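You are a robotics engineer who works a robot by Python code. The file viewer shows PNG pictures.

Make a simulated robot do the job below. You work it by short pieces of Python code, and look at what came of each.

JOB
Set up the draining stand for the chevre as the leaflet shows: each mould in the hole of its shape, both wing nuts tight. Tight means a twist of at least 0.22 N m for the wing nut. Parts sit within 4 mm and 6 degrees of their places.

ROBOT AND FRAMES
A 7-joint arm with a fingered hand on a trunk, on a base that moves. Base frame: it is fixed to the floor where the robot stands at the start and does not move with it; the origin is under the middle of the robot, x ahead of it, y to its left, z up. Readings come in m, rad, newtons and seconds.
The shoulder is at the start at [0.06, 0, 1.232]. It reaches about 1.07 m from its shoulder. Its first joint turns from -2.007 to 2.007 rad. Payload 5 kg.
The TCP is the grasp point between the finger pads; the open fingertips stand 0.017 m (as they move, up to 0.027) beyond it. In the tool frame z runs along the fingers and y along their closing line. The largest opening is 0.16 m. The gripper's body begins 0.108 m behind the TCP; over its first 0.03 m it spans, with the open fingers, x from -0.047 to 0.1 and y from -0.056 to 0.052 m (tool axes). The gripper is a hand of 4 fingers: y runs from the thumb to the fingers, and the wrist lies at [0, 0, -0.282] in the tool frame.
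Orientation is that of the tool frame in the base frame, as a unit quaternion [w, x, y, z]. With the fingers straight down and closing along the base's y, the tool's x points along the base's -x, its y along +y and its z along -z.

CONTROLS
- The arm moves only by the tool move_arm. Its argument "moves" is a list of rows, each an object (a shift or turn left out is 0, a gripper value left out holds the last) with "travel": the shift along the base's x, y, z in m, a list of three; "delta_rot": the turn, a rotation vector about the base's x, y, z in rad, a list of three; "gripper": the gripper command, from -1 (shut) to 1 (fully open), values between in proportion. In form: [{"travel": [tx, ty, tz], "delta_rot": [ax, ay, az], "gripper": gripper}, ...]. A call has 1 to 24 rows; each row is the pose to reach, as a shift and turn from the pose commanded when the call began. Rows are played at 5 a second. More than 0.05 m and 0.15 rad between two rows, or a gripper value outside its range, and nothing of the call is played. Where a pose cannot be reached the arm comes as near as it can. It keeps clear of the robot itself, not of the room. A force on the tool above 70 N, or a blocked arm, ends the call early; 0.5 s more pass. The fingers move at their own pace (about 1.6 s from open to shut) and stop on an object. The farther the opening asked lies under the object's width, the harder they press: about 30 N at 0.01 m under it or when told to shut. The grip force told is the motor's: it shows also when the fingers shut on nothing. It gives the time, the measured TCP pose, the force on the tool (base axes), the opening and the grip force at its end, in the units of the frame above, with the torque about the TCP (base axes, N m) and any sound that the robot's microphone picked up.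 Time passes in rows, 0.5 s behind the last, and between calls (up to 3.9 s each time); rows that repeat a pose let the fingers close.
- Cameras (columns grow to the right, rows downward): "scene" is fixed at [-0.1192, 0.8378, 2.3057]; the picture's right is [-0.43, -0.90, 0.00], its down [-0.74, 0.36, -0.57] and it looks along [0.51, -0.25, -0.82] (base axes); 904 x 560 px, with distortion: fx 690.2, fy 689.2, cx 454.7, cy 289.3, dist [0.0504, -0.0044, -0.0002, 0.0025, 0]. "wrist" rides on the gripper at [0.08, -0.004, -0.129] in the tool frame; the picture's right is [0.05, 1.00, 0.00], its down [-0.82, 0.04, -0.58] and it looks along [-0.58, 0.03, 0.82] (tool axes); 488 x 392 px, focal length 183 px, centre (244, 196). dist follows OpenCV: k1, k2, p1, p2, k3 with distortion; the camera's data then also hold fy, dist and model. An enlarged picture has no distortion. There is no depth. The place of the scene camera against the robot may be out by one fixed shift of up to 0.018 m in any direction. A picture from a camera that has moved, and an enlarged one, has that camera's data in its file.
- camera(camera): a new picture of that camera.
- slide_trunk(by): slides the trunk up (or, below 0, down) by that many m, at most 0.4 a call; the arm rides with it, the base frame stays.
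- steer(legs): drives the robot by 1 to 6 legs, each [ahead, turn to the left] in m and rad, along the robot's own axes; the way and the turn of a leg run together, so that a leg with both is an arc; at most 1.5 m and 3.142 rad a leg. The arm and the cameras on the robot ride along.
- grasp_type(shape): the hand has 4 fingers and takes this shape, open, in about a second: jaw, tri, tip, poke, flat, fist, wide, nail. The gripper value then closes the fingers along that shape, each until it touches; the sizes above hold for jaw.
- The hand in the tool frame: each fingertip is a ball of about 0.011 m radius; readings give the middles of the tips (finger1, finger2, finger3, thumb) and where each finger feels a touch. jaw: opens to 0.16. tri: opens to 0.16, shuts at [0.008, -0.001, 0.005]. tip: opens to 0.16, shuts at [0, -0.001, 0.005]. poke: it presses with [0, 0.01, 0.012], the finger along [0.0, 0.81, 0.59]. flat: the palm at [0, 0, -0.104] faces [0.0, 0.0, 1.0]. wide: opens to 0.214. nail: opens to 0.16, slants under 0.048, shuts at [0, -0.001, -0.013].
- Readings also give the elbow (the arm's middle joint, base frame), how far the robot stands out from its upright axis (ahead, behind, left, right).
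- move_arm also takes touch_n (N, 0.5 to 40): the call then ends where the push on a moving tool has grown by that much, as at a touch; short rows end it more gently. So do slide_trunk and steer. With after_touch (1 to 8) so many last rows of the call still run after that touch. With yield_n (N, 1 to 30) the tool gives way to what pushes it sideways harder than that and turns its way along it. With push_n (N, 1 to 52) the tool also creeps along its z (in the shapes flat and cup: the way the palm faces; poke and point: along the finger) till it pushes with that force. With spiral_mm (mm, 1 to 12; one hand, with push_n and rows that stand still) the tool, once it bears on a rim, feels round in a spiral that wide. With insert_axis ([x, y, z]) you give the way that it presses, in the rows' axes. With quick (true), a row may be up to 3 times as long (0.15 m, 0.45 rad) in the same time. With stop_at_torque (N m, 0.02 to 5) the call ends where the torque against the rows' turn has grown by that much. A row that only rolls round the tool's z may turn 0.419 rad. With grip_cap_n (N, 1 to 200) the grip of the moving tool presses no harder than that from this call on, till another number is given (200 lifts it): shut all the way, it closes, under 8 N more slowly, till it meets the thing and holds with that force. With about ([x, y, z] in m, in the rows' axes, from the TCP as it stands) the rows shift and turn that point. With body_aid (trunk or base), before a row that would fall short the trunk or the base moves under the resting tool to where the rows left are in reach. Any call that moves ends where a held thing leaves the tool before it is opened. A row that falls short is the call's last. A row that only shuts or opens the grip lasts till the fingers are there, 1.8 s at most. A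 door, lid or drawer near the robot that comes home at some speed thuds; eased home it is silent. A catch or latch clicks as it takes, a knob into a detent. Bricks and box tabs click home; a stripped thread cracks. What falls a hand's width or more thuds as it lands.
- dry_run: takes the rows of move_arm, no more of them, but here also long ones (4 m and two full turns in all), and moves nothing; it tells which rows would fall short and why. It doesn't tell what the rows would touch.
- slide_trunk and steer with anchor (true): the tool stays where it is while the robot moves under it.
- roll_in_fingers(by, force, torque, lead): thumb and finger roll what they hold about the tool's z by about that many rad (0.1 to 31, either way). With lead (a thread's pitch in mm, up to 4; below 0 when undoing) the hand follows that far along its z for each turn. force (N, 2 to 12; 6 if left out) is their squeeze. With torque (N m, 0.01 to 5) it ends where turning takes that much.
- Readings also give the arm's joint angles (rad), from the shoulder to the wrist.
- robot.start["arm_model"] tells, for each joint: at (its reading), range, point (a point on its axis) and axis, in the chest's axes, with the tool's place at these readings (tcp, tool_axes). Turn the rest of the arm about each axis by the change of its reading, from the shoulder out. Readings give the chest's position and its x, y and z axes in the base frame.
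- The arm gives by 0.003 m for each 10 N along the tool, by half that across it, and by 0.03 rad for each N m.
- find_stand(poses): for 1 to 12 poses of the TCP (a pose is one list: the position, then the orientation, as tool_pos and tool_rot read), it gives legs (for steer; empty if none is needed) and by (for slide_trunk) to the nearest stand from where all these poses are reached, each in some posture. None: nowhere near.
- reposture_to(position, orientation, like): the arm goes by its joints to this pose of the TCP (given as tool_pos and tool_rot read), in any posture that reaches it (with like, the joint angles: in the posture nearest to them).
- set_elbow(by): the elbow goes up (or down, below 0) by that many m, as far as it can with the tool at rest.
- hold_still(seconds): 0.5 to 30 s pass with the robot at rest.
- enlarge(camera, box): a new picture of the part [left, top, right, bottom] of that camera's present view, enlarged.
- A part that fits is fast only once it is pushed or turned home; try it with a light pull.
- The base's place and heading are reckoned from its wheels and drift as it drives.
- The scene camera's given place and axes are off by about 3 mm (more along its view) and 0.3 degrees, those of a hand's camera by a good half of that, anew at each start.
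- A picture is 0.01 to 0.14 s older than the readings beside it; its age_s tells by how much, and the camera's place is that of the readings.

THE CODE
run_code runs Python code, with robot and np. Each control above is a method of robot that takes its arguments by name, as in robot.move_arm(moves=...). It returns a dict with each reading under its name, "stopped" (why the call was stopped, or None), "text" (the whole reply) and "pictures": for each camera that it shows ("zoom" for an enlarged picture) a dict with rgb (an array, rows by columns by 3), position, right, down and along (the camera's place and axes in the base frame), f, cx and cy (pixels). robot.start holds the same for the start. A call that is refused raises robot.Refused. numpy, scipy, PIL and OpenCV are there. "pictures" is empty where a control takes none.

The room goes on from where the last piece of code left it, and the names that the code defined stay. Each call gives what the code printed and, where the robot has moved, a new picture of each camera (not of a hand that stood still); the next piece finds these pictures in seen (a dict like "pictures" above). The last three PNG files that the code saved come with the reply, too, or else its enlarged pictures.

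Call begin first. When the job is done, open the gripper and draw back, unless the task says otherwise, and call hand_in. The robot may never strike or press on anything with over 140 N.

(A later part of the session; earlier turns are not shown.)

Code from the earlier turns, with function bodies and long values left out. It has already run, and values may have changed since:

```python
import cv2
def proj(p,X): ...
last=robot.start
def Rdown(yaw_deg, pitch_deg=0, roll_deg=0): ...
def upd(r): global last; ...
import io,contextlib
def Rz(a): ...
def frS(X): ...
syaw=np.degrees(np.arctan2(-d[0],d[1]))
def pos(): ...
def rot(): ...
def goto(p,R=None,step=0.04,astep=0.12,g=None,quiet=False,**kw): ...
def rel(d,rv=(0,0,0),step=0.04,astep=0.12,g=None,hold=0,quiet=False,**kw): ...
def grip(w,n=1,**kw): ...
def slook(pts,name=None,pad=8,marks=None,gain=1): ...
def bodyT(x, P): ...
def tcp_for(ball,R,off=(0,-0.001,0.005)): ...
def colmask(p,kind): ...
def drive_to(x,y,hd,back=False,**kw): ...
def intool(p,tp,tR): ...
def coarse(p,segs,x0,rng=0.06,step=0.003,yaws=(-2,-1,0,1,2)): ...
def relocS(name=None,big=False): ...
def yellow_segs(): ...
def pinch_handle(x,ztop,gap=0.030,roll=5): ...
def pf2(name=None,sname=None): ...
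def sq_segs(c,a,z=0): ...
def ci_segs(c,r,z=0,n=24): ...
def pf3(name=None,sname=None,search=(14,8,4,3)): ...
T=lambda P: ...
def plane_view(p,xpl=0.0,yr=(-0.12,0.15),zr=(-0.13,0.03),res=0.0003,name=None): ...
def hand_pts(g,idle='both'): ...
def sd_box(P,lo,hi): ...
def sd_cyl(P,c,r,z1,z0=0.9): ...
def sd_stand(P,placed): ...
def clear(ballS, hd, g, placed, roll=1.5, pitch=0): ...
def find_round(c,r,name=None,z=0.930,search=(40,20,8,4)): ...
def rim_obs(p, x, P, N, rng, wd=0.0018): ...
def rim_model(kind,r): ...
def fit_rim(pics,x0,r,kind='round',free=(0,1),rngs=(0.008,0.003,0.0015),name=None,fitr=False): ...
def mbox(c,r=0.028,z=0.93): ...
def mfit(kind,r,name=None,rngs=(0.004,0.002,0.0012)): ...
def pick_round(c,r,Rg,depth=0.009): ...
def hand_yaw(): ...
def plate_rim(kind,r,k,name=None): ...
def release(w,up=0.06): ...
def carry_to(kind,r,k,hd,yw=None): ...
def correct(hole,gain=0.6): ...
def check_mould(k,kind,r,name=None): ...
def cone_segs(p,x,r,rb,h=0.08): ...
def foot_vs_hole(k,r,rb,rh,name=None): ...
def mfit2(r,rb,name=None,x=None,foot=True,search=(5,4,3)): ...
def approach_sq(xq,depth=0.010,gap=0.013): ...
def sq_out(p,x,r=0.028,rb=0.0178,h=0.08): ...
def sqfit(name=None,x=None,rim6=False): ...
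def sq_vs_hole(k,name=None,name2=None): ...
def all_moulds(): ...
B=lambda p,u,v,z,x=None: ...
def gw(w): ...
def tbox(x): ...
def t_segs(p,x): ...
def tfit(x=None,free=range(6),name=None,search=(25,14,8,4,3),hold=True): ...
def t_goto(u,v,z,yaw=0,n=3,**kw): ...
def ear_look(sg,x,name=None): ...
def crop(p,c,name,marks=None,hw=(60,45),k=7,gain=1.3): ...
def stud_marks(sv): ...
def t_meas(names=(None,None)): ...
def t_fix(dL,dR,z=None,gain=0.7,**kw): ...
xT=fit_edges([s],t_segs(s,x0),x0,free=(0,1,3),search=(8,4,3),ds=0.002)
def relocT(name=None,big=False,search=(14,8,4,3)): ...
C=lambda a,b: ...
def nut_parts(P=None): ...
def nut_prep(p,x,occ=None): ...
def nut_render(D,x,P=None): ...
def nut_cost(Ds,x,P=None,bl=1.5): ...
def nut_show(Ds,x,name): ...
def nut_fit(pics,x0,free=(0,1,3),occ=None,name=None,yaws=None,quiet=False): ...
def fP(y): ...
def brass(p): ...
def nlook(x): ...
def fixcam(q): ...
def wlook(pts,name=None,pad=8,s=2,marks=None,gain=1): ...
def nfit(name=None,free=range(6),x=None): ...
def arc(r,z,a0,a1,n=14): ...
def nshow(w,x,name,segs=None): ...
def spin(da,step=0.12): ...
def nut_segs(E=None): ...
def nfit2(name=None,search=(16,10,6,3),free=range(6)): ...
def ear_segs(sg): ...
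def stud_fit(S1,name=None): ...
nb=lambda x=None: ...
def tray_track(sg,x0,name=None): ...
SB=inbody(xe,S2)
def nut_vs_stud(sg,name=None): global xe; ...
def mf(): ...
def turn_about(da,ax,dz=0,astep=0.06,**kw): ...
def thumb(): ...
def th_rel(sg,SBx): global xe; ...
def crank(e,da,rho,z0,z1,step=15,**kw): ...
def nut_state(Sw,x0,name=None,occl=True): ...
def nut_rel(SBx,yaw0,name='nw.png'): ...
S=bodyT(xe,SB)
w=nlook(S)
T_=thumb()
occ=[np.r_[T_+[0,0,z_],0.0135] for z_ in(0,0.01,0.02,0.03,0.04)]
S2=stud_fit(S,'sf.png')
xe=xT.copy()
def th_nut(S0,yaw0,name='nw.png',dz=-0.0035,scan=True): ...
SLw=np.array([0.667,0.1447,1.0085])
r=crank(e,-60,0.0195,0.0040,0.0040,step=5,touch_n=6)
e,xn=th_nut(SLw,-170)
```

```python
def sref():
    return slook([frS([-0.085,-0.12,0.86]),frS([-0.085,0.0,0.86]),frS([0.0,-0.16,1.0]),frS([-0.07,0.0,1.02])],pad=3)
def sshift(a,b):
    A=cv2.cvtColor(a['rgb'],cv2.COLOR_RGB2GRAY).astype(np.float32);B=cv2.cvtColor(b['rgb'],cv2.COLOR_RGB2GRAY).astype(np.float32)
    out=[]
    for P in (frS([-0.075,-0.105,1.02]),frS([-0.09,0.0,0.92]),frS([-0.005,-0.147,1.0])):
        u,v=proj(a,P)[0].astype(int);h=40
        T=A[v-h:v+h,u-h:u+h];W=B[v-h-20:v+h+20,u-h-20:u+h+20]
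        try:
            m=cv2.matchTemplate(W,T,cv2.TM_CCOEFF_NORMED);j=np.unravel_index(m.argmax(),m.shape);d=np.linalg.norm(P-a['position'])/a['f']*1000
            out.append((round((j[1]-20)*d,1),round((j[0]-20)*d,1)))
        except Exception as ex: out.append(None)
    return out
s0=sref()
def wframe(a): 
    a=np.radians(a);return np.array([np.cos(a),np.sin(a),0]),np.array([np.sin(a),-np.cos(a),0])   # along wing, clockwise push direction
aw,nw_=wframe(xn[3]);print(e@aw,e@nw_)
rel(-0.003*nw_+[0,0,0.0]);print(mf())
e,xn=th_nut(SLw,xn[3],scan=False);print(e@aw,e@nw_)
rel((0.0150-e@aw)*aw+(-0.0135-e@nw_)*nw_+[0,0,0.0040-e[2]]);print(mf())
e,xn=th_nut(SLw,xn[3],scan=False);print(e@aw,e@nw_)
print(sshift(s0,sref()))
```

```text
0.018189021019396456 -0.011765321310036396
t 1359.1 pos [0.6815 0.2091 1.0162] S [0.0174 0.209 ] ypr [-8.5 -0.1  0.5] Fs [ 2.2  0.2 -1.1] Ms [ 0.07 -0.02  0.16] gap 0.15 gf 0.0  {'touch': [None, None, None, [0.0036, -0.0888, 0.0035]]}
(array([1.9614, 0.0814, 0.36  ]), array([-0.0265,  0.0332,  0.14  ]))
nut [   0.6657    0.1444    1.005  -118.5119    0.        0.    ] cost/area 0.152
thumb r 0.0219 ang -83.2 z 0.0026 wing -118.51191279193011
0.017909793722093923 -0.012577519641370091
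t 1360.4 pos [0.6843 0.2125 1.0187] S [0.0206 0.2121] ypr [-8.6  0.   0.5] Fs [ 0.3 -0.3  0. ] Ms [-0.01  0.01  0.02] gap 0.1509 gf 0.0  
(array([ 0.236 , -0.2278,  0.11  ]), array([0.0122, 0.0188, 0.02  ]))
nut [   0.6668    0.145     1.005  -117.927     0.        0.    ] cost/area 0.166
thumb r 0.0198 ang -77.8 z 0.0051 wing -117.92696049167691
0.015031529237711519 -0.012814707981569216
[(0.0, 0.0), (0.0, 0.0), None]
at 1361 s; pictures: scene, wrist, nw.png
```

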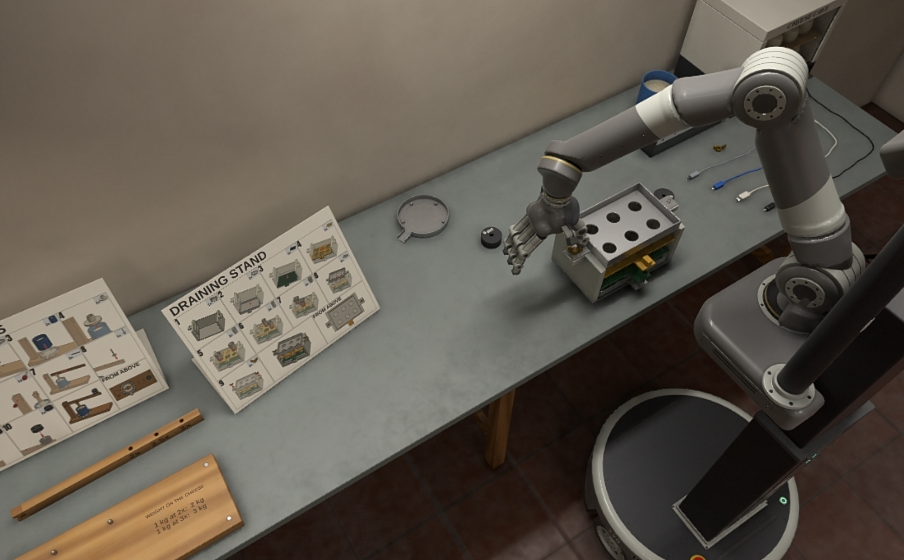

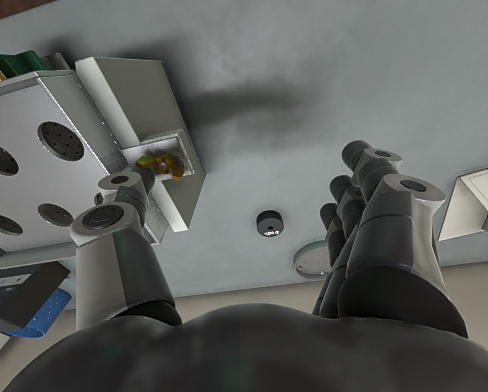

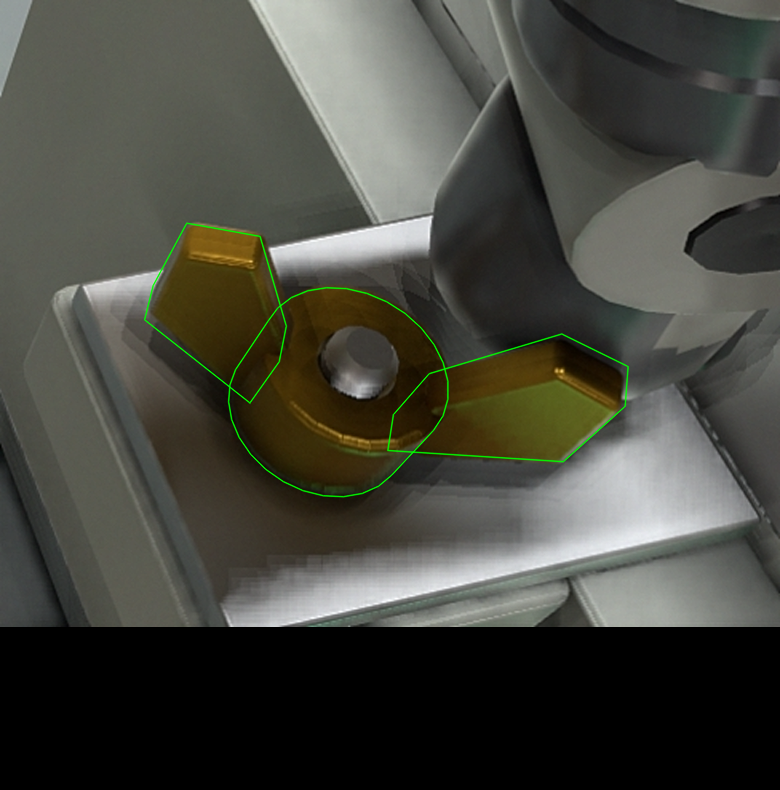

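```python
def tstate(S0,xn,name='nw.png'):
    F,M=mf();F=Rz(syaw).apply(F);M=Rz(syaw).apply(M)
    with contextlib.redirect_stdout(io.StringIO()): e,x=th_nut(S0,xn[3],scan=False,name=name)
    aw,nn=wframe(x[3]);tt=np.array(last['fingertips'][3]);T_=pos()+rot().apply(tt);e2=T_-np.r_[x[:2],S0[2]]
    Mz=M[2]+np.cross(pos()-x[:3],F)[2]
    print('wing %.1f ball along %.4f n %.4f z %.4f | Fn %.1f Fa %.1f Fz %.1f | tau %.3f  (by moment %.3f)'%(x[3],e2@aw,e2@nn,e2[2],-F@nn,-F@aw,-F[2],-F@nn*min(e2@aw,0.018),Mz),'nut',np.round(x[:2],4),'tip',tt,'shift',sshift(s0,sref()))
    return e2,x,-F@nn
for i in range(5):
    aw,nw_=wframe(xn[3]);rel(0.002*nw_,quiet=True,step=0.001)
    e,xn,Fn=tstate(SLw,xn)
    if Fn>9: break
```

```text
wing -118.3 ball along 0.0166 n -0.0127 z 0.0043 | Fn 2.5 Fa 0.5 Fz 0.1 | tau 0.042  (by moment 0.042) nut [0.6664 0.1466] tip [ 0.0002 -0.0886  0.0043] shift [(0.0, 0.0), (0.0, 0.0), None]
wing -119.3 ball along 0.0158 n -0.0114 z 0.0064 | Fn 3.6 Fa 0.2 Fz 0.5 | tau 0.057  (by moment 0.047) nut [0.6678 0.1448] tip [ 0.0002 -0.0886  0.0043] shift [(0.0, 0.0), (0.0, 0.0), None]
wing -121.7 ball along 0.0146 n -0.0125 z 0.0039 | Fn 3.8 Fa 1.0 Fz 0.9 | tau 0.056  (by moment 0.056) nut [0.6665 0.1446] tip [ 0.0002 -0.0877  0.0037] shift [(0.0, 0.0), (0.0, 0.0), None]
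wing -129.4 ball along 0.0140 n -0.0124 z 0.0043 | Fn 5.5 Fa 1.3 Fz 0.6 | tau 0.076  (by moment 0.053) nut [0.6663 0.1454] tip [ 0.0002 -0.0877  0.0037] shift [(0.4, 0.4), (0.0, 0.0), None]
wing -134.2 ball along 0.0129 n -0.0120 z 0.0054 | Fn 4.9 Fa 1.8 Fz -0.1 | tau 0.063  (by moment 0.114) nut [0.6663 0.146 ] tip [ 0.0002 -0.0877  0.0037] shift [(0.4, 0.4), (0.0, 0.0), None]
at 1367 s; pictures: scene, wrist, nw.png
```

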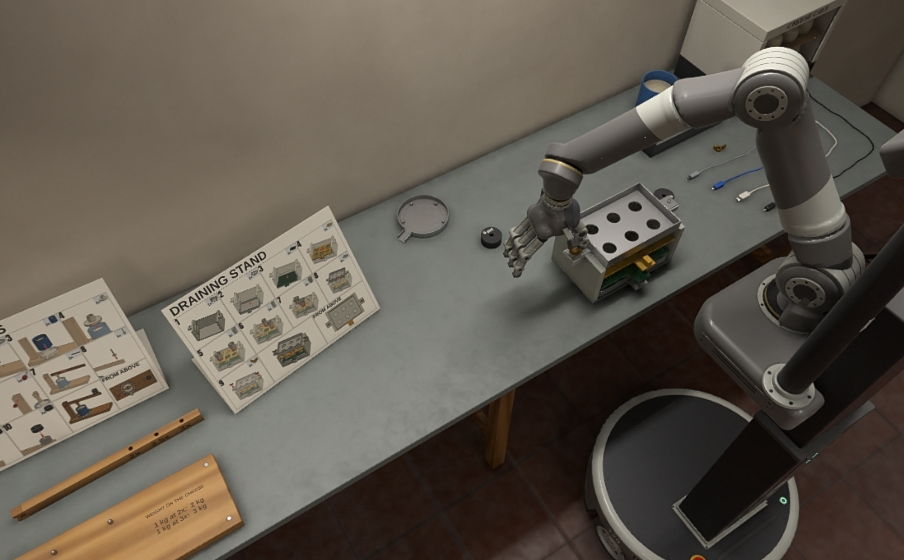

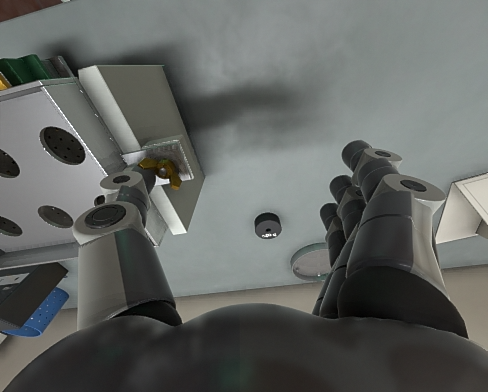

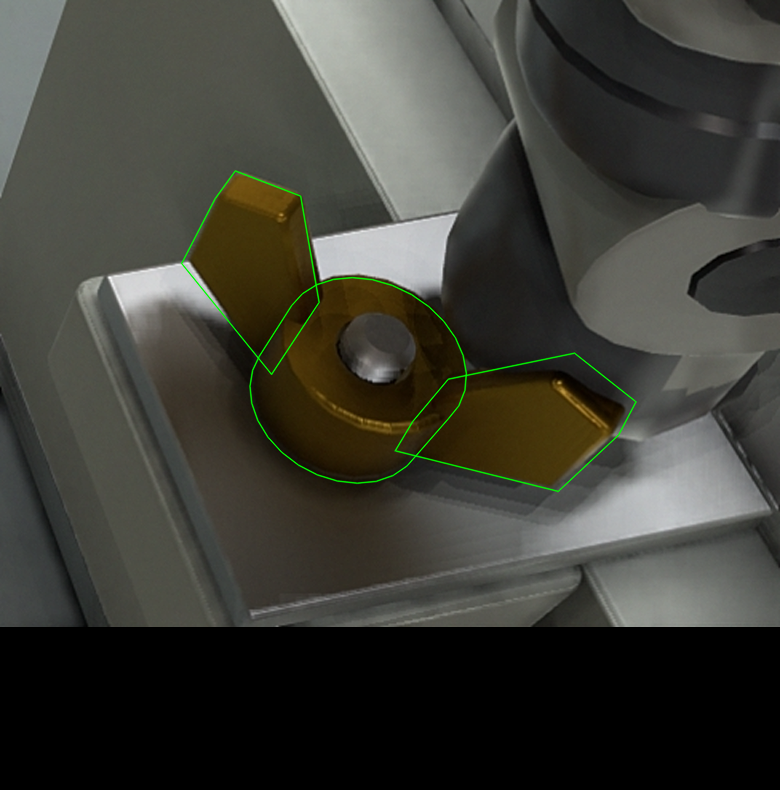

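```python
def tstep(e,xn,ds,a0=0.0155,z0=0.004):
    aw,nn=wframe(xn[3]);rad=np.r_[e[:2],0]/np.hypot(*e[:2]);tg=np.array([rad[1],-rad[0],0])
    rel(ds*tg+np.clip(0.6*(a0-e@aw),-0.0012,0.0012)*aw+[0,0,np.clip(0.4*(z0-e[2]),-0.0005,0.0005)],quiet=True,step=0.001)
for i in range(6):
    tstep(e,xn,0.003)
    e,xn,Fn=tstate(SLw,xn+[0,0,0,-6,0,0])
    if Fn>9: break
```

```text
wing -144.4 ball along 0.0130 n -0.0120 z 0.0056 | Fn 7.2 Fa 4.8 Fz -1.1 | tau 0.094  (by moment 0.030) nut [0.6667 0.1453] tip [ 0.0002 -0.0877  0.0037] shift [(0.8, 0.8), (0.0, 0.0), None]
wing -150.8 ball along 0.0163 n -0.0115 z 0.0053 | Fn 5.1 Fa 3.3 Fz -0.1 | tau 0.083  (by moment 0.089) nut [0.6669 0.144 ] tip [ 0.0002 -0.0877  0.0037] shift [(0.8, 0.8), (0.0, 0.0), None]
wing -156.5 ball along 0.0167 n -0.0119 z 0.0045 | Fn 5.6 Fa 2.3 Fz 0.1 | tau 0.094  (by moment 0.077) nut [0.6661 0.1448] tip [ 0.     -0.0882  0.0037] shift [(0.8, 1.2), (0.0, 0.0), None]
wing -157.0 ball along 0.0170 n -0.0119 z 0.0044 | Fn 7.3 Fa 2.8 Fz 0.7 | tau 0.125  (by moment 0.106) nut [0.6658 0.1452] tip [-0.0004 -0.0894  0.0045] shift [(0.8, 1.2), (0.0, 0.0), None]
wing -157.8 ball along 0.0175 n -0.0114 z 0.0031 | Fn 11.1 Fa 3.5 Fz -0.7 | tau 0.194  (by moment 0.155) nut [0.6663 0.145 ] tip [-0.0004 -0.0894  0.0045] shift [(0.8, 1.2), (0.0, 0.0), None]
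at 1376 s; pictures: scene, wrist, nw.png
```

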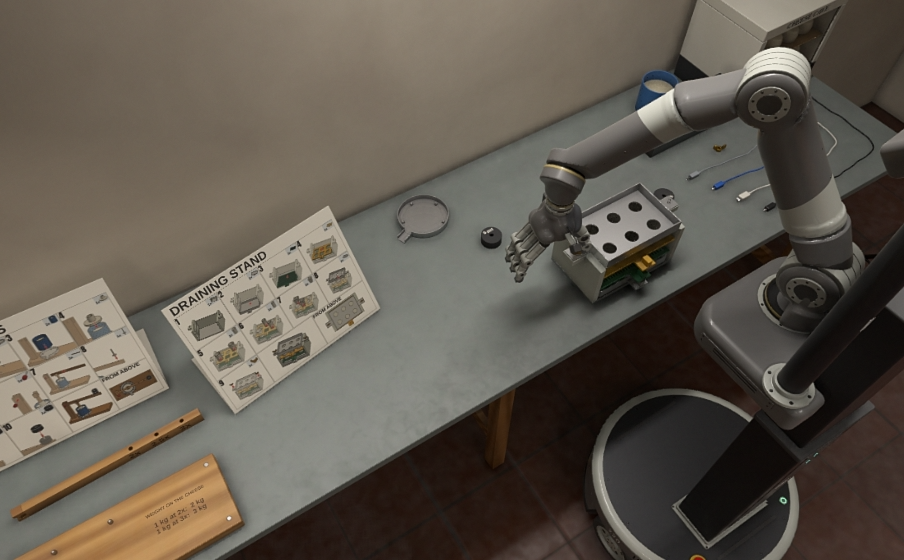

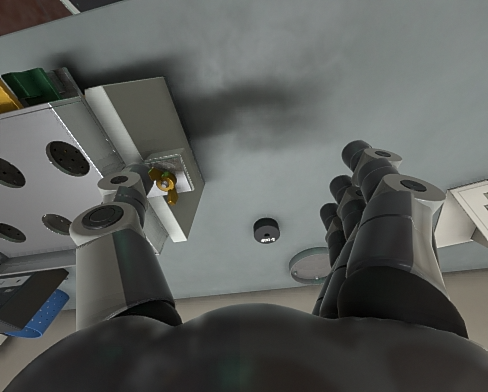

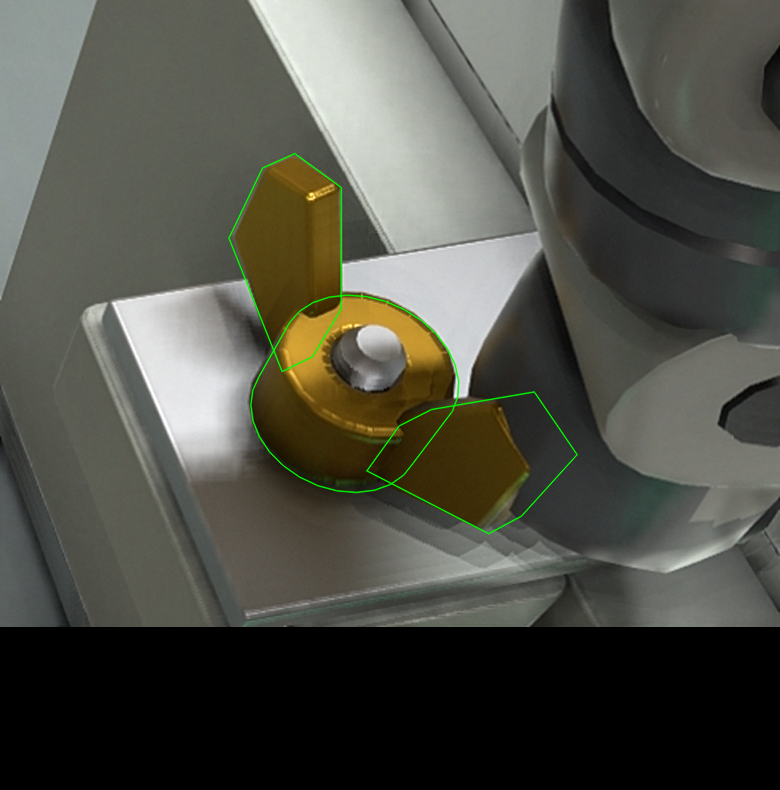

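```python
for i in range(4):
    aw,nw_=wframe(xn[3]);rel(0.0015*nw_-(0.0012 if i<2 else 0.0003)*aw,quiet=True,step=0.001)
    e,xn,Fn=tstate(SLw,xn)
    print(last['text'].split('touch:')[1].split('\n')[0], [l for l in last['text'].split('\n') if 'sound' in l or 'heard' in l])
    if Fn*min(e@wframe(xn[3])[0],0.0175)>0.27: break
```

```text
wing -160.0 ball along 0.0173 n -0.0105 z 0.0041 | Fn 12.5 Fa 1.7 Fz -2.1 | tau 0.216  (by moment 0.198) nut [0.6658 0.1443] tip [ 0.0002 -0.089   0.0042] shift [(0.8, 1.2), (0.0, 0.0), None]
 [-, -, -, [0.0034, -0.0809, 0.0012]] []
wing -181.0 ball along 0.0141 n -0.0121 z 0.0028 | Fn 11.0 Fa 2.4 Fz -2.7 | tau 0.155  (by moment 0.103) nut [0.6672 0.1459] tip [ 0.0001 -0.0876  0.0051] shift [(0.8, 1.2), (0.0, 0.0), None]
 [-, -, -, [0.0005, -0.0777, 0.0008]] []
wing -185.4 ball along 0.0128 n -0.0121 z 0.0024 | Fn 9.9 Fa 3.6 Fz -1.8 | tau 0.127  (by moment 0.138) nut [0.666  0.1451] tip [ 0.0001 -0.0882  0.0039] shift [(0.8, 1.2), (0.0, 0.0), None]
 [-, -, -, [0.0004, -0.0793, -0.0003]] []
wing -188.9 ball along 0.0132 n -0.0120 z 0.0039 | Fn 10.8 Fa 3.0 Fz -2.0 | tau 0.143  (by moment 0.114) nut [0.6661 0.1451] tip [-0.0001 -0.0889  0.004 ] shift [(1.2, 1.2), (0.0, 0.0), None]
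 [-, -, -, [0.0006, -0.0793, -0.0001]] []
at 1382 s; pictures: scene, wrist, nw.png
```

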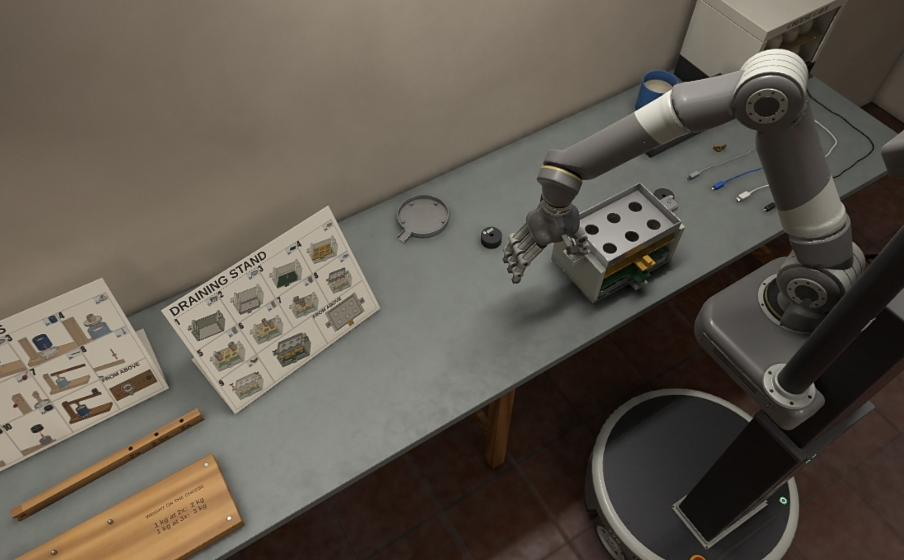

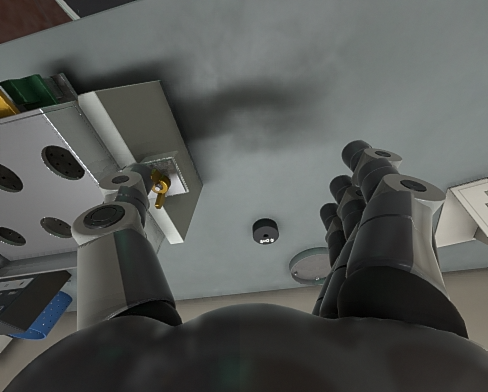

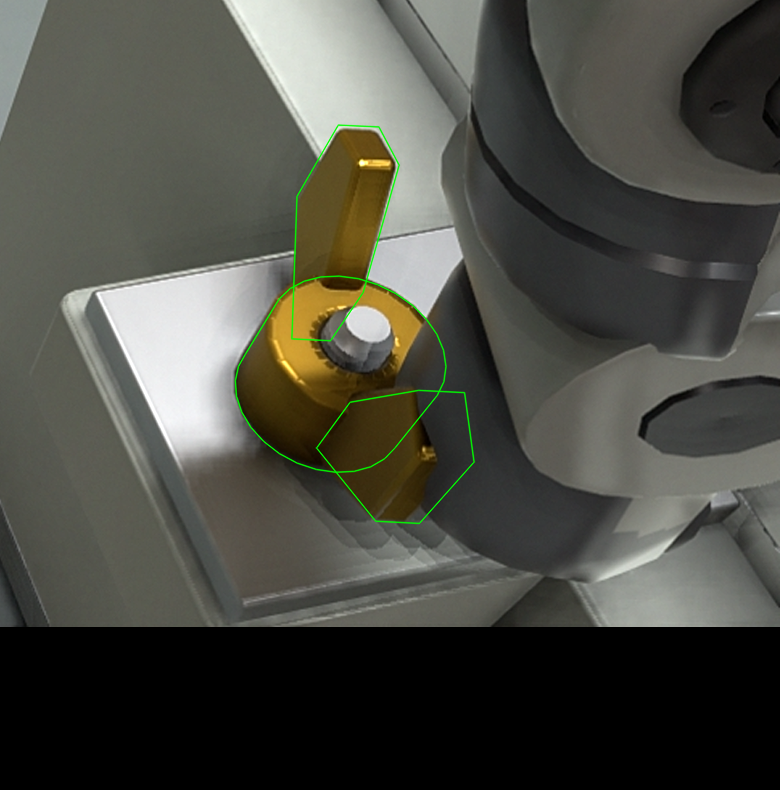

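```python
for i in range(7):
    tstep(e,xn,0.003,a0=0.015)
    e,xn,Fn=tstate(SLw,xn+[0,0,0,-7,0,0])
    print('    ',last['text'].split('touch:')[1].split('\n')[0])
    if Fn*min(e@wframe(xn[3])[0],0.0175)>0.27: break
```

```text
wing -192.6 ball along 0.0141 n -0.0112 z 0.0048 | Fn 12.0 Fa 6.4 Fz -1.6 | tau 0.169  (by moment 0.188) nut [0.6673 0.1446] tip [-0.0005 -0.0881  0.0038] shift [(1.2, 1.2), (0.0, 0.0), None]
      [-, -, -, [-0.0016, -0.0786, -0.0009]]
wing -198.7 ball along 0.0139 n -0.0115 z 0.0027 | Fn 12.4 Fa 7.5 Fz -0.8 | tau 0.172  (by moment 0.182) nut [0.6659 0.1457] tip [-0.0003 -0.0881  0.0041] shift [(1.2, 1.2), (0.0, 0.0), None]
      [-, -, -, [-0.002, -0.0788, 0.0009]]
wing -206.0 ball along 0.0163 n -0.0126 z 0.0027 | Fn 11.1 Fa 6.7 Fz -1.0 | tau 0.181  (by moment 0.175) nut [0.6663 0.1459] tip [-0.0003 -0.0881  0.0041] shift [(1.2, 1.2), (0.0, 0.0), None]
      [-, -, -, [-0.0036, -0.0788, 0.0033]]
wing -207.7 ball along 0.0199 n -0.0118 z 0.0041 | Fn 12.9 Fa 7.7 Fz -0.9 | tau 0.233  (by moment 0.189) nut [0.6671 0.1444] tip [ 0.0004 -0.0893  0.0042] shift [(1.2, 1.2), (0.0, 0.0), None]
      [-, -, -, [-0.0043, -0.0802, 0.0023]]
wing -206.7 ball along 0.0243 n 0.0155 z 0.0009 | Fn -2.5 Fa -1.3 Fz 1.5 | tau -0.044  (by moment -0.058) nut [0.6622 0.1447] tip [ 0.     -0.077   0.0076] shift [(0.8, 0.8), (0.0, 0.0), None]
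      [-, -, -, [-0.0065, -0.0883, 0.0097]]
wing -205.7 ball along 0.0189 n 0.0055 z 0.0036 | Fn -7.5 Fa -7.5 Fz 4.0 | tau -0.135  (by moment -0.105) nut [0.659  0.1447] tip [ 0.0003 -0.0905  0.0036] shift [(0.8, 0.8), (0.0, 0.0), None]
      [-, -, -, [-0.0063, -0.1009, 0.0046]]
wing -201.2 ball along 0.0175 n 0.0088 z 0.0054 | Fn -4.3 Fa -5.6 Fz -0.4 | tau -0.076  (by moment 0.033) nut [0.6626 0.1438] tip [-0.0002 -0.0897  0.0041] shift [(0.8, 0.8), (0.0, 0.0), None]
      [-, -, -, [-0.0081, -0.0996, 0.0051]]
at 1395 s; pictures: scene, wrist, nw.png
```

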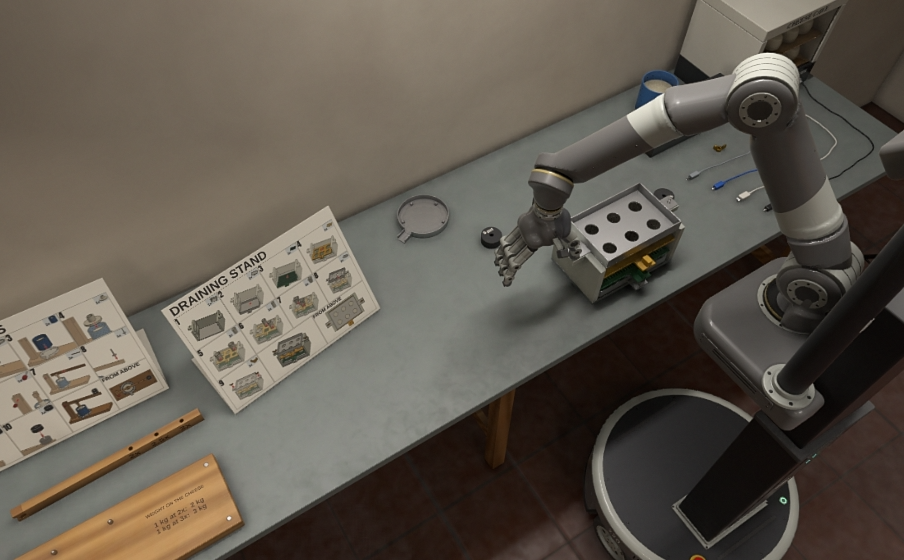

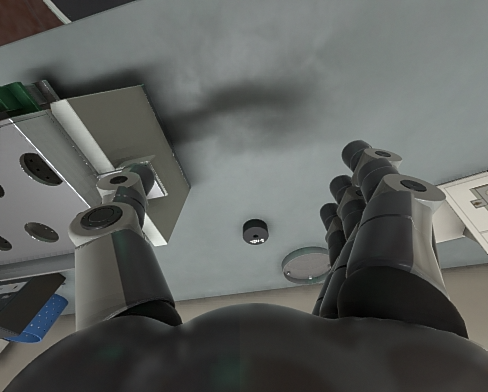

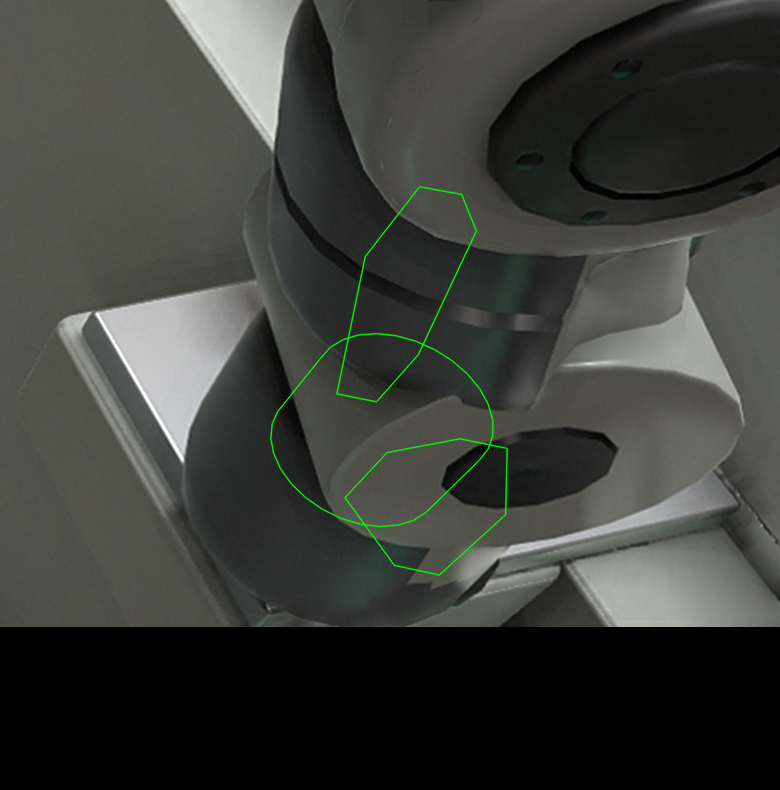

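```python
F,M=mf();F=Rz(syaw).apply(F);print(F);d=F/np.linalg.norm(F);d[2]=0
rel(0.006*d,step=0.002);print(mf())
F,M=mf();F=Rz(syaw).apply(F)
if np.linalg.norm(F)>1.5:
    d=F/np.linalg.norm(F);d[2]=0;rel(0.004*d,step=0.002);print(mf())
rel([0,0,0.035],step=0.005,touch_n=5)
s=slook([SLw],pad=1);xn=nut_fit([s],np.r_[SLw[:2],1.005,-207,0,0],free=(0,1,3),name='ns.png',yaws=-207+np.arange(-90,90,10))
```

```text
[-3.0974  5.4472  0.23  ]
t 1396.7 pos [0.6639 0.249  1.0189] S [0.0043 0.2506] ypr [-8.9 -0.1  0.5] Fs [-0.7 -0.1  0. ] Ms [-0.03  0.01  0.03] gap 0.1507 gf 0.0  
(array([0.2644, 0.3829, 0.02  ]), array([0.0111, 0.0088, 0.01  ]))
t 1399.8 pos [0.6622 0.2487 1.0527] S [0.0026 0.2505] ypr [-8.9 -0.1  0.5] Fs [ 0.1  0.3 -0.6] Ms [ 0.02 -0.01 -0.05] gap 0.1507 gf 0.2  
nut [   0.6597    0.1442    1.005  -221.4976    0.        0.    ] cost/area 0.772
at 1400 s; pictures: scene, wrist, ns.png
```

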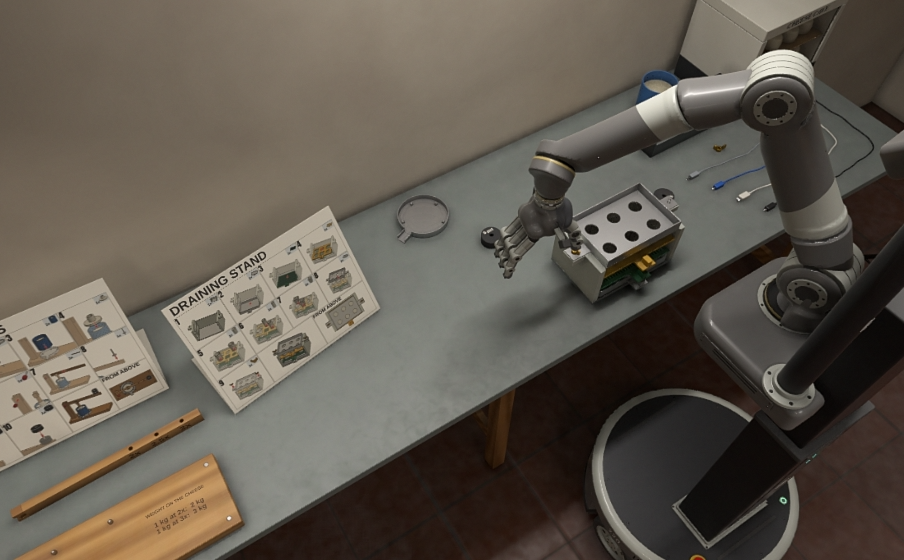

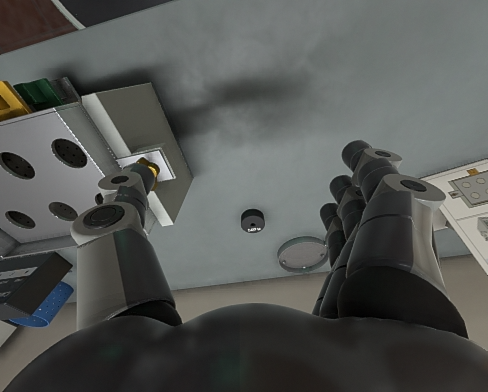

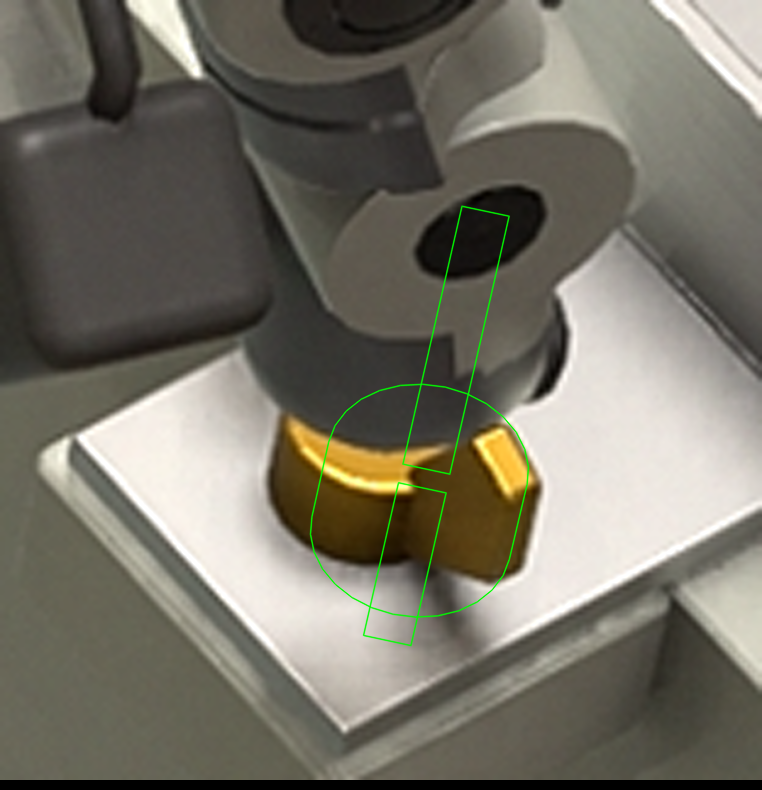

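```python
rel([0,0,0.06])
r=upd(robot.grasp_type(shape='tip'));grip(0.018,n=2);print(last['fingertips'])
goto(np.r_[SLw[:2],1.085],Rdown(syaw+45))
w=nlook(SLw);s=slook([SLw],pad=1)
xn=nut_fit([w],np.r_[SLw[:2],1.005,190,0,0],free=(0,1,3),name='nw.png',yaws=190+np.arange(-90,90,10))
print(last['text'])
```

```text
t 1400.7 pos [0.6624 0.2491 1.1101] S [0.0028 0.2509] ypr [-8.9 -0.2  0.6] Fs [0.1 0.4 0. ] Ms [0.03 0.06 0.02] gap 0.1507 gf 0.0  
t 1404.9 pos [0.6622 0.2493 1.1096] S [0.0026 0.2511] ypr [-8.9 -0.1  0.5] Fs [-0.1  0.1 -0.1] Ms [0.02 0.02 0.02] gap 0.0191 gf 0.0  
[[0.0299, 0.1244, -0.0146], [0.0001, 0.0188, 0.0061], [-0.0304, 0.1246, -0.0151], [-0.0002, -0.0218, 0.0037]]
t 1407.2 pos [0.6687 0.1453 1.0873] S [-0.0022  0.147 ] ypr [51.5  0.1  0.2] Fs [ 0.1 -0.6  0.1] Ms [-0.01  0.01 -0.01] gap 0.0181 gf 0.2  
nut [  0.6663   0.1462   1.005  183.2923   0.       0.    ] cost/area 0.101
t: 1407.2
tool_pos: [0.5524, 0.1392, 1.0873]
tool_rot: [-0.001, -0.435, 0.9, 0.001]
force: [0.2, -0.6, 0.1]
moment: [-0.01, 0.01, -0.01]
finger_gap: 0.0181
grasp_force: 0.2
shape: tip
fingertips: [[0.0299, 0.1244, -0.0146], [0.0, 0.0189, 0.0061], [-0.0304, 0.1246, -0.0151], [-0.0002, -0.0218, 0.0037]]
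joint angles: [-0.017, 0.311, 0.51, 2.014, -0.464, 1.011, -1.984]
elbow: [0.3089, -0.0789, 1.5949]
joints allow a turn about the tool's z of: [6.283, -1.396]
trunk travel left (down, up): [-0.846, 0.144]
robot x, y, heading: [0.1054, -0.123, 0.118]
stands out: [0.54, 0.302, 0.345, 0.345]
chest position: [0.1056, -0.1254, 1.237]
chest axes: [[0.9927, 0.1207, -0.0002], [-0.1207, 0.9927, -0.0002], [0.0001, 0.0002, 1.0]]
at 1407 s; pictures: scene, wrist, nw.png
```

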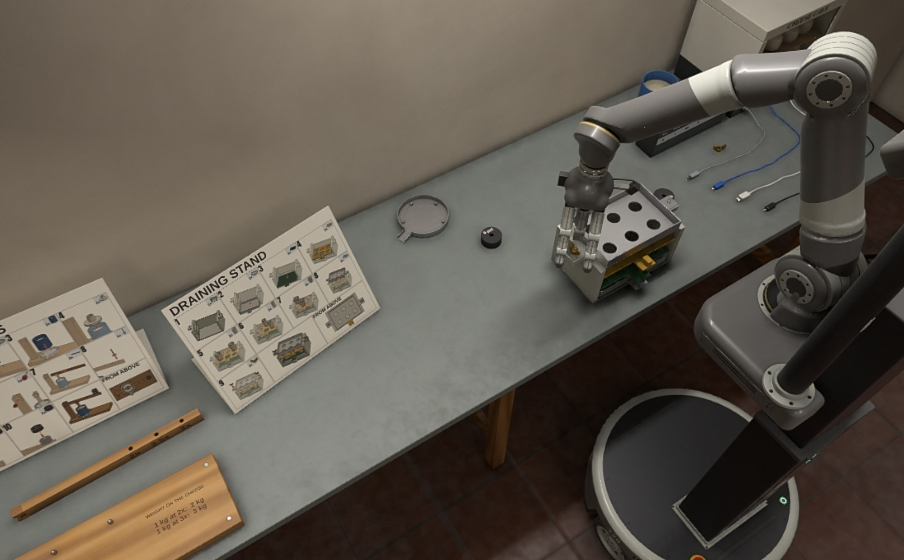

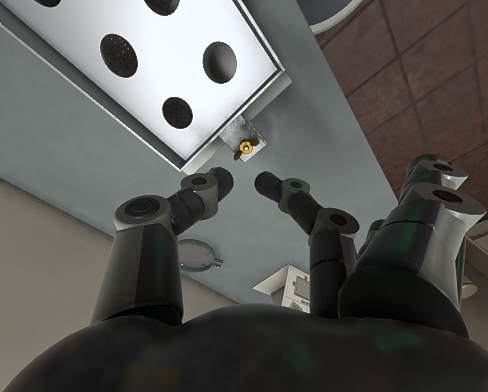

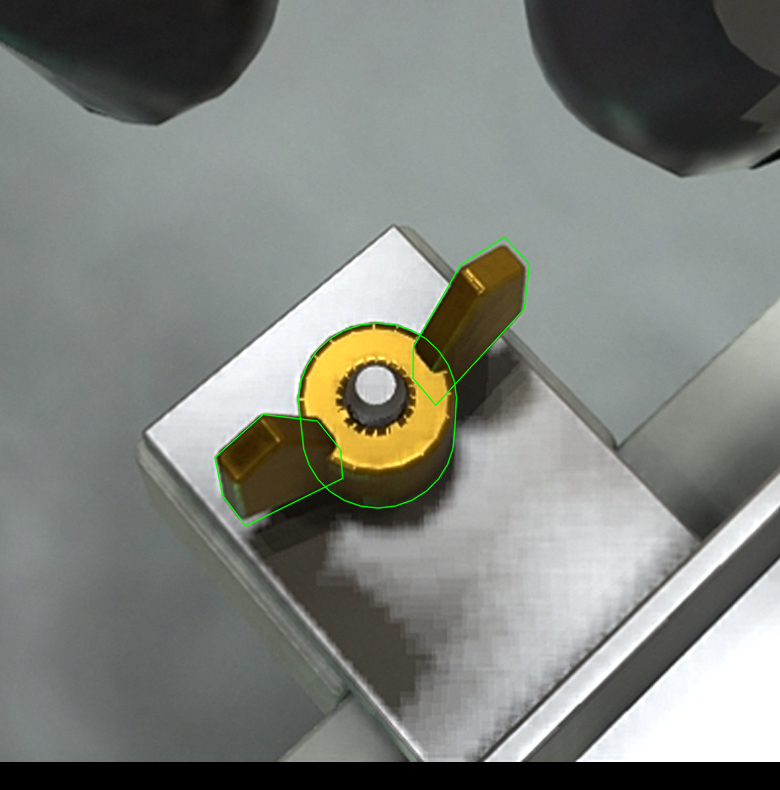

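```python
def midb():
    t=np.array(last['fingertips']);return pos()+rot().apply((t[1]+t[3])/2)
def hover_couple(S0,wing,head,roll=0,zh=0.030):
    R_=Rdown(head-90,0,roll);da=((head-90)-hand_yaw())
    if abs(da)>20: spin(da)
    goto(tcp_for(np.r_[S0[:2],S0[2]+zh],R_,(0,-0.00145,0.0049)),R_,step=0.02)
    x=nut_fit([nlook(S0)],np.r_[S0[:2],S0[2]-0.0035,wing,0,0],free=(0,1,3),name='nw.png');d=midb()-x[:3];print('mid - hub top',d);return x,d
xn,d=hover_couple(SLw,183.3,50.5)
```

```text
t 1411.3 pos [0.6663 0.1464 1.045 ] S [-0.0045  0.1484] ypr [-39.3   0.1  -0. ] Fs [-0.6 -0.6 -0.1] Ms [ 0.05  0.01 -0.01] gap 0.0181 gf 0.0  
nut [  0.6663   0.1445   1.005  181.0449   0.       0.    ] cost/area 0.09
mid - hub top [-0.0008  0.0008  0.0351]
at 1411 s; pictures: scene, wrist, nw.png
```

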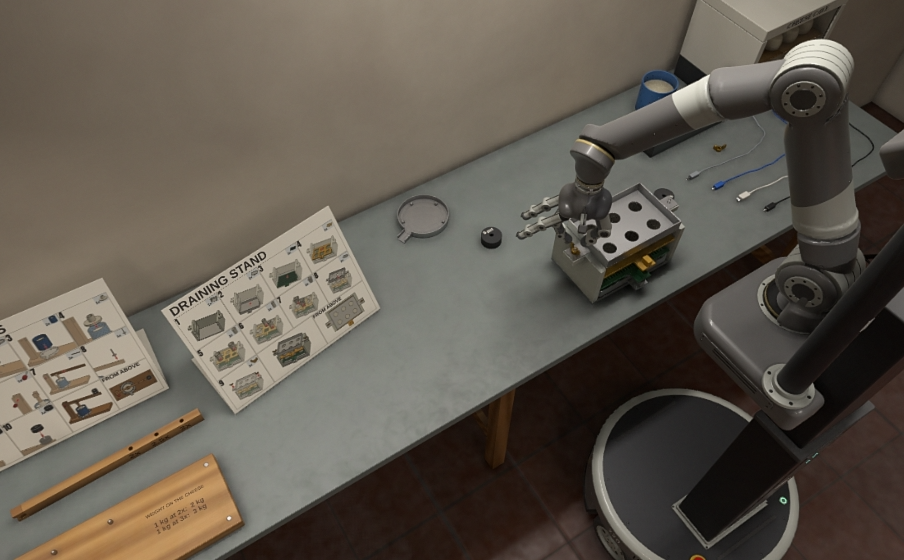

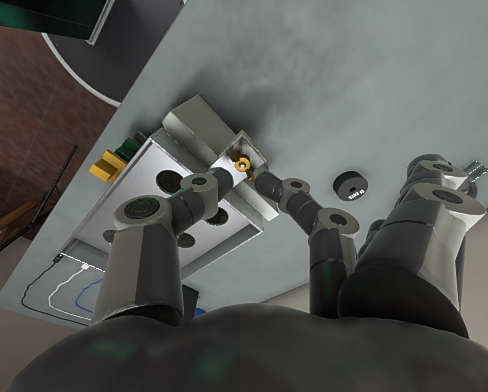

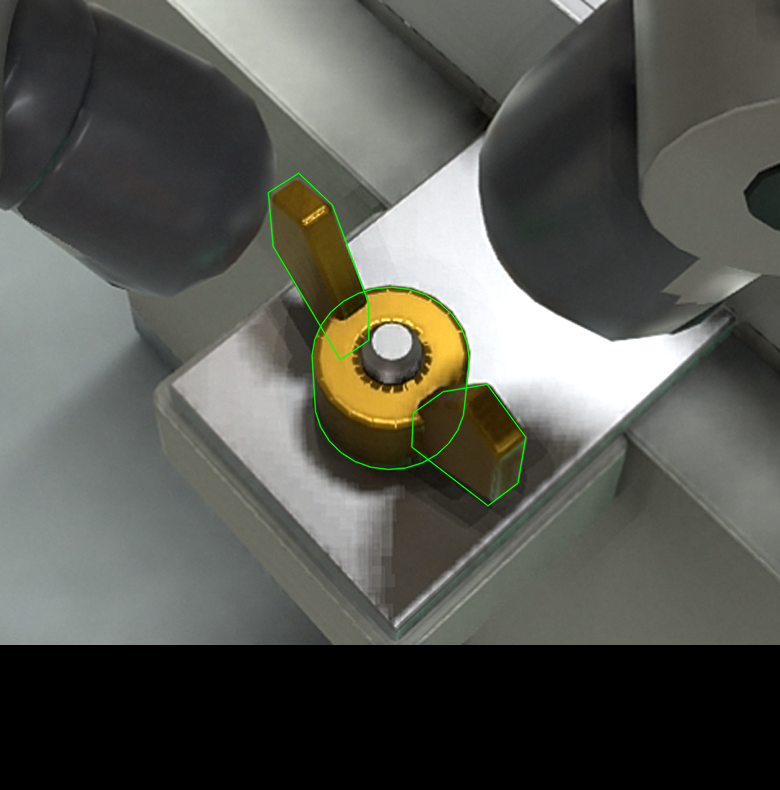

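```python
rel([-d[0]*0.8,-d[1]*0.8,-0.012],step=0.003,touch_n=3)
x=nut_fit([nlook(SLw)],xn,free=(0,1,3));d=midb()-x[:3];print(d)
rel([-d[0]*0.7,-d[1]*0.7,0.008-d[2]],step=0.002,touch_n=3)
def cstate(S0,xn,name='nw.png',n=2):
    Fs=[];Ms=[]
    for _ in range(n):
        F,M=mf();Fs.append(Rz(syaw).apply(F));Ms.append(Rz(syaw).apply(M))
    F=np.mean(Fs,0);M=np.mean(Ms,0)
    t=np.array(last['fingertips']);B=[pos()+rot().apply(t[i]) for i in(1,3)]
    out=rot().apply([0,1,0]);occ=[np.r_[B[0]+k*(out*0.007+[0,0,0.007]),0.0115] for k in range(4)]+[np.r_[B[1]+k*(-out*0.007+[0,0,0.007]),0.013] for k in range(4)]
    x=nut_fit([nlook(S0)],xn,free=(0,1,3),occ=occ,name=name,quiet=True)
    aw,nn=wframe(x[3]);Mz=M[2]+np.cross(pos()-x[:3],F)[2]
    bs=[np.round([(b-x[:3])@aw,(b-x[:3])@nn,(b-x[:3])[2]],4) for b in B]
    print('hand %.1f wing %.1f tau %.3f F'%(hand_yaw(),x[3],Mz),np.round(F,1),'balls',*bs,'gap',last['finger_gap'],'idle',t[0],'touch',last['text'].split('touch:')[1].split('\n')[0] if 'touch:' in last['text'] else None)
    return x,Mz,F
xn,tau,F=cstate(SLw,x)
```

```text
t 1412.8 pos [0.6692 0.1436 1.0314] S [-0.0019  0.1453] ypr [-39.3   0.1  -0. ] Fs [-0.8  0.7  1.1] Ms [-0.03  0.    0.  ] gap 0.0181 gf 0.0  
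nut [  0.6666   0.1439   1.005  181.1252   0.       0.    ] cost/area 0.122
[ 0.0017 -0.0015  0.0215]
t 1414.5 pos [0.667  0.1473 1.0183] S [-0.0037  0.1492] ypr [-39.3   0.1  -0. ] Fs [-0.3 -0.9  0.3] Ms [-0.02  0.02  0.03] gap 0.0181 gf 0.0  
hand -39.3 wing 182.1 tau -0.005 F [-0.  -0.   0.2] balls [-0.0127  0.016   0.0074] [ 0.0141 -0.0146  0.0098] gap 0.0181 idle [ 0.0299  0.1244 -0.0146] touch None
at 1416 s; pictures: scene, wrist, nw.png
```

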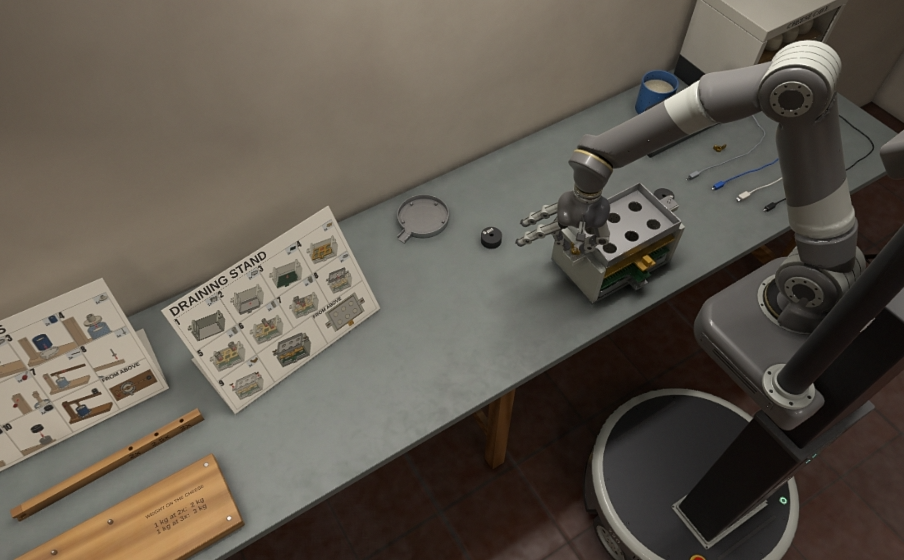

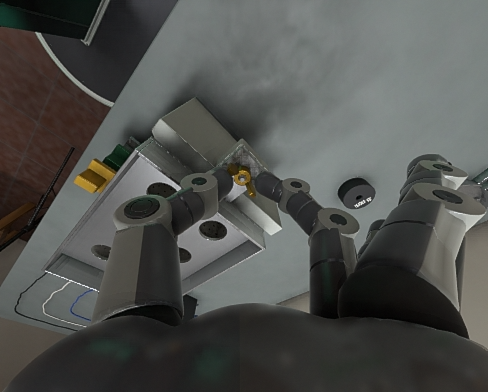

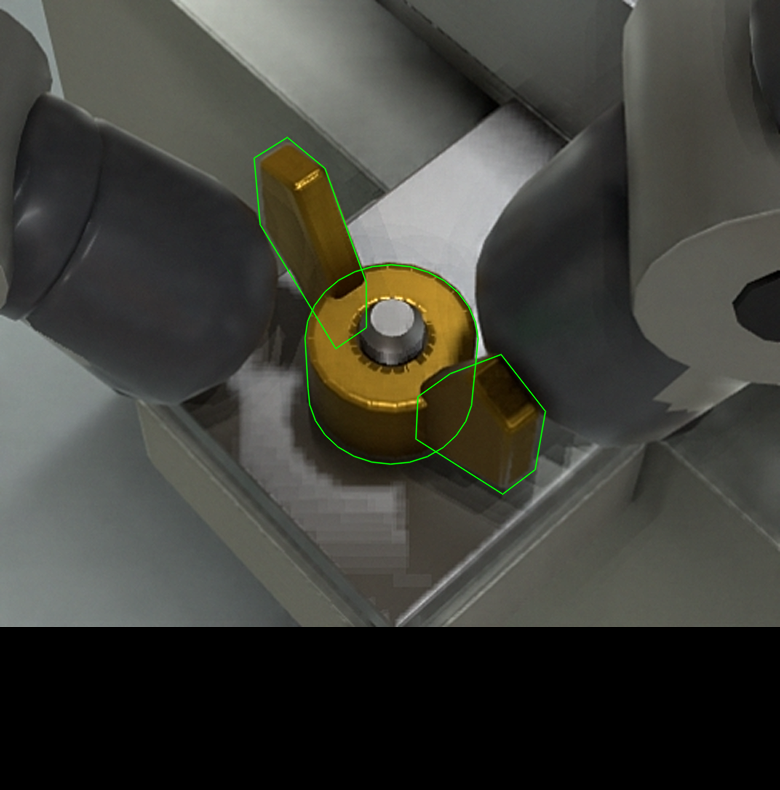

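```python
rel([0,0,-0.0012],quiet=True,touch_n=3)
grip(0.014,n=2)
xn,tau,F=cstate(SLw,xn,n=1)
for i in range(3):
    r=turn_about(-9,midb(),astep=0.04,stop_at_torque=0.25)
    if r['stopped']: print(r['stopped'])
    xn,tau,F=cstate(SLw,xn+[0,0,0,-4,0,0])
    if abs(tau)>0.27 or np.linalg.norm(F)>8: break
```

```text
t 1421.5 pos [0.6677 0.1459 1.0178] S [-0.0031  0.1477] ypr [-39.3   0.1  -0. ] Fs [-0.1 -0.6  0.1] Ms [-0.03  0.   -0.01] gap 0.0141 gf 0.0  {'touch': [None, None, None, [0.0082, -0.0124, 0.0047]]}
hand -39.3 wing 182.3 tau 0.009 F [ 0.2 -0.7  0.3] balls [-0.0119  0.0141  0.006 ] [ 0.0128 -0.0137  0.0096] gap 0.0133 idle [ 0.0294  0.1254 -0.0148] touch  [-, -, -, [0.0085, -0.0112, 0.004]]
hand -47.9 wing 183.5 tau 0.094 F [ 0.9 -4.  -1.3] balls [-0.0152  0.0116  0.0061] [ 0.0149 -0.012   0.0086] gap 0.0156 idle [ 0.0294  0.1254 -0.0148] touch  [-, [-0.0071, 0.0122, 0.006], -, [0.0077, -0.0132, 0.004]]
hand -57.1 wing 175.5 tau 0.103 F [-1.6 -3.5  0.5] balls [-0.0162  0.0109  0.0049] [ 0.0147 -0.0123  0.0078] gap 0.0142 idle [ 0.0294  0.1254 -0.0148] touch  [-, [-0.0072, 0.012, 0.0067], -, [0.0085, -0.0126, 0.0045]]
hand -65.9 wing 166.4 tau 0.100 F [ 0.  -5.2 -0.2] balls [-0.0157  0.0111  0.0063] [ 0.0139 -0.0115  0.008 ] gap 0.0136 idle [ 0.0294  0.1254 -0.0148] touch  [-, [-0.0076, 0.0126, 0.0066], -, [0.0085, -0.0129, 0.0041]]
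at 1430 s; pictures: scene, wrist, nw.png
```

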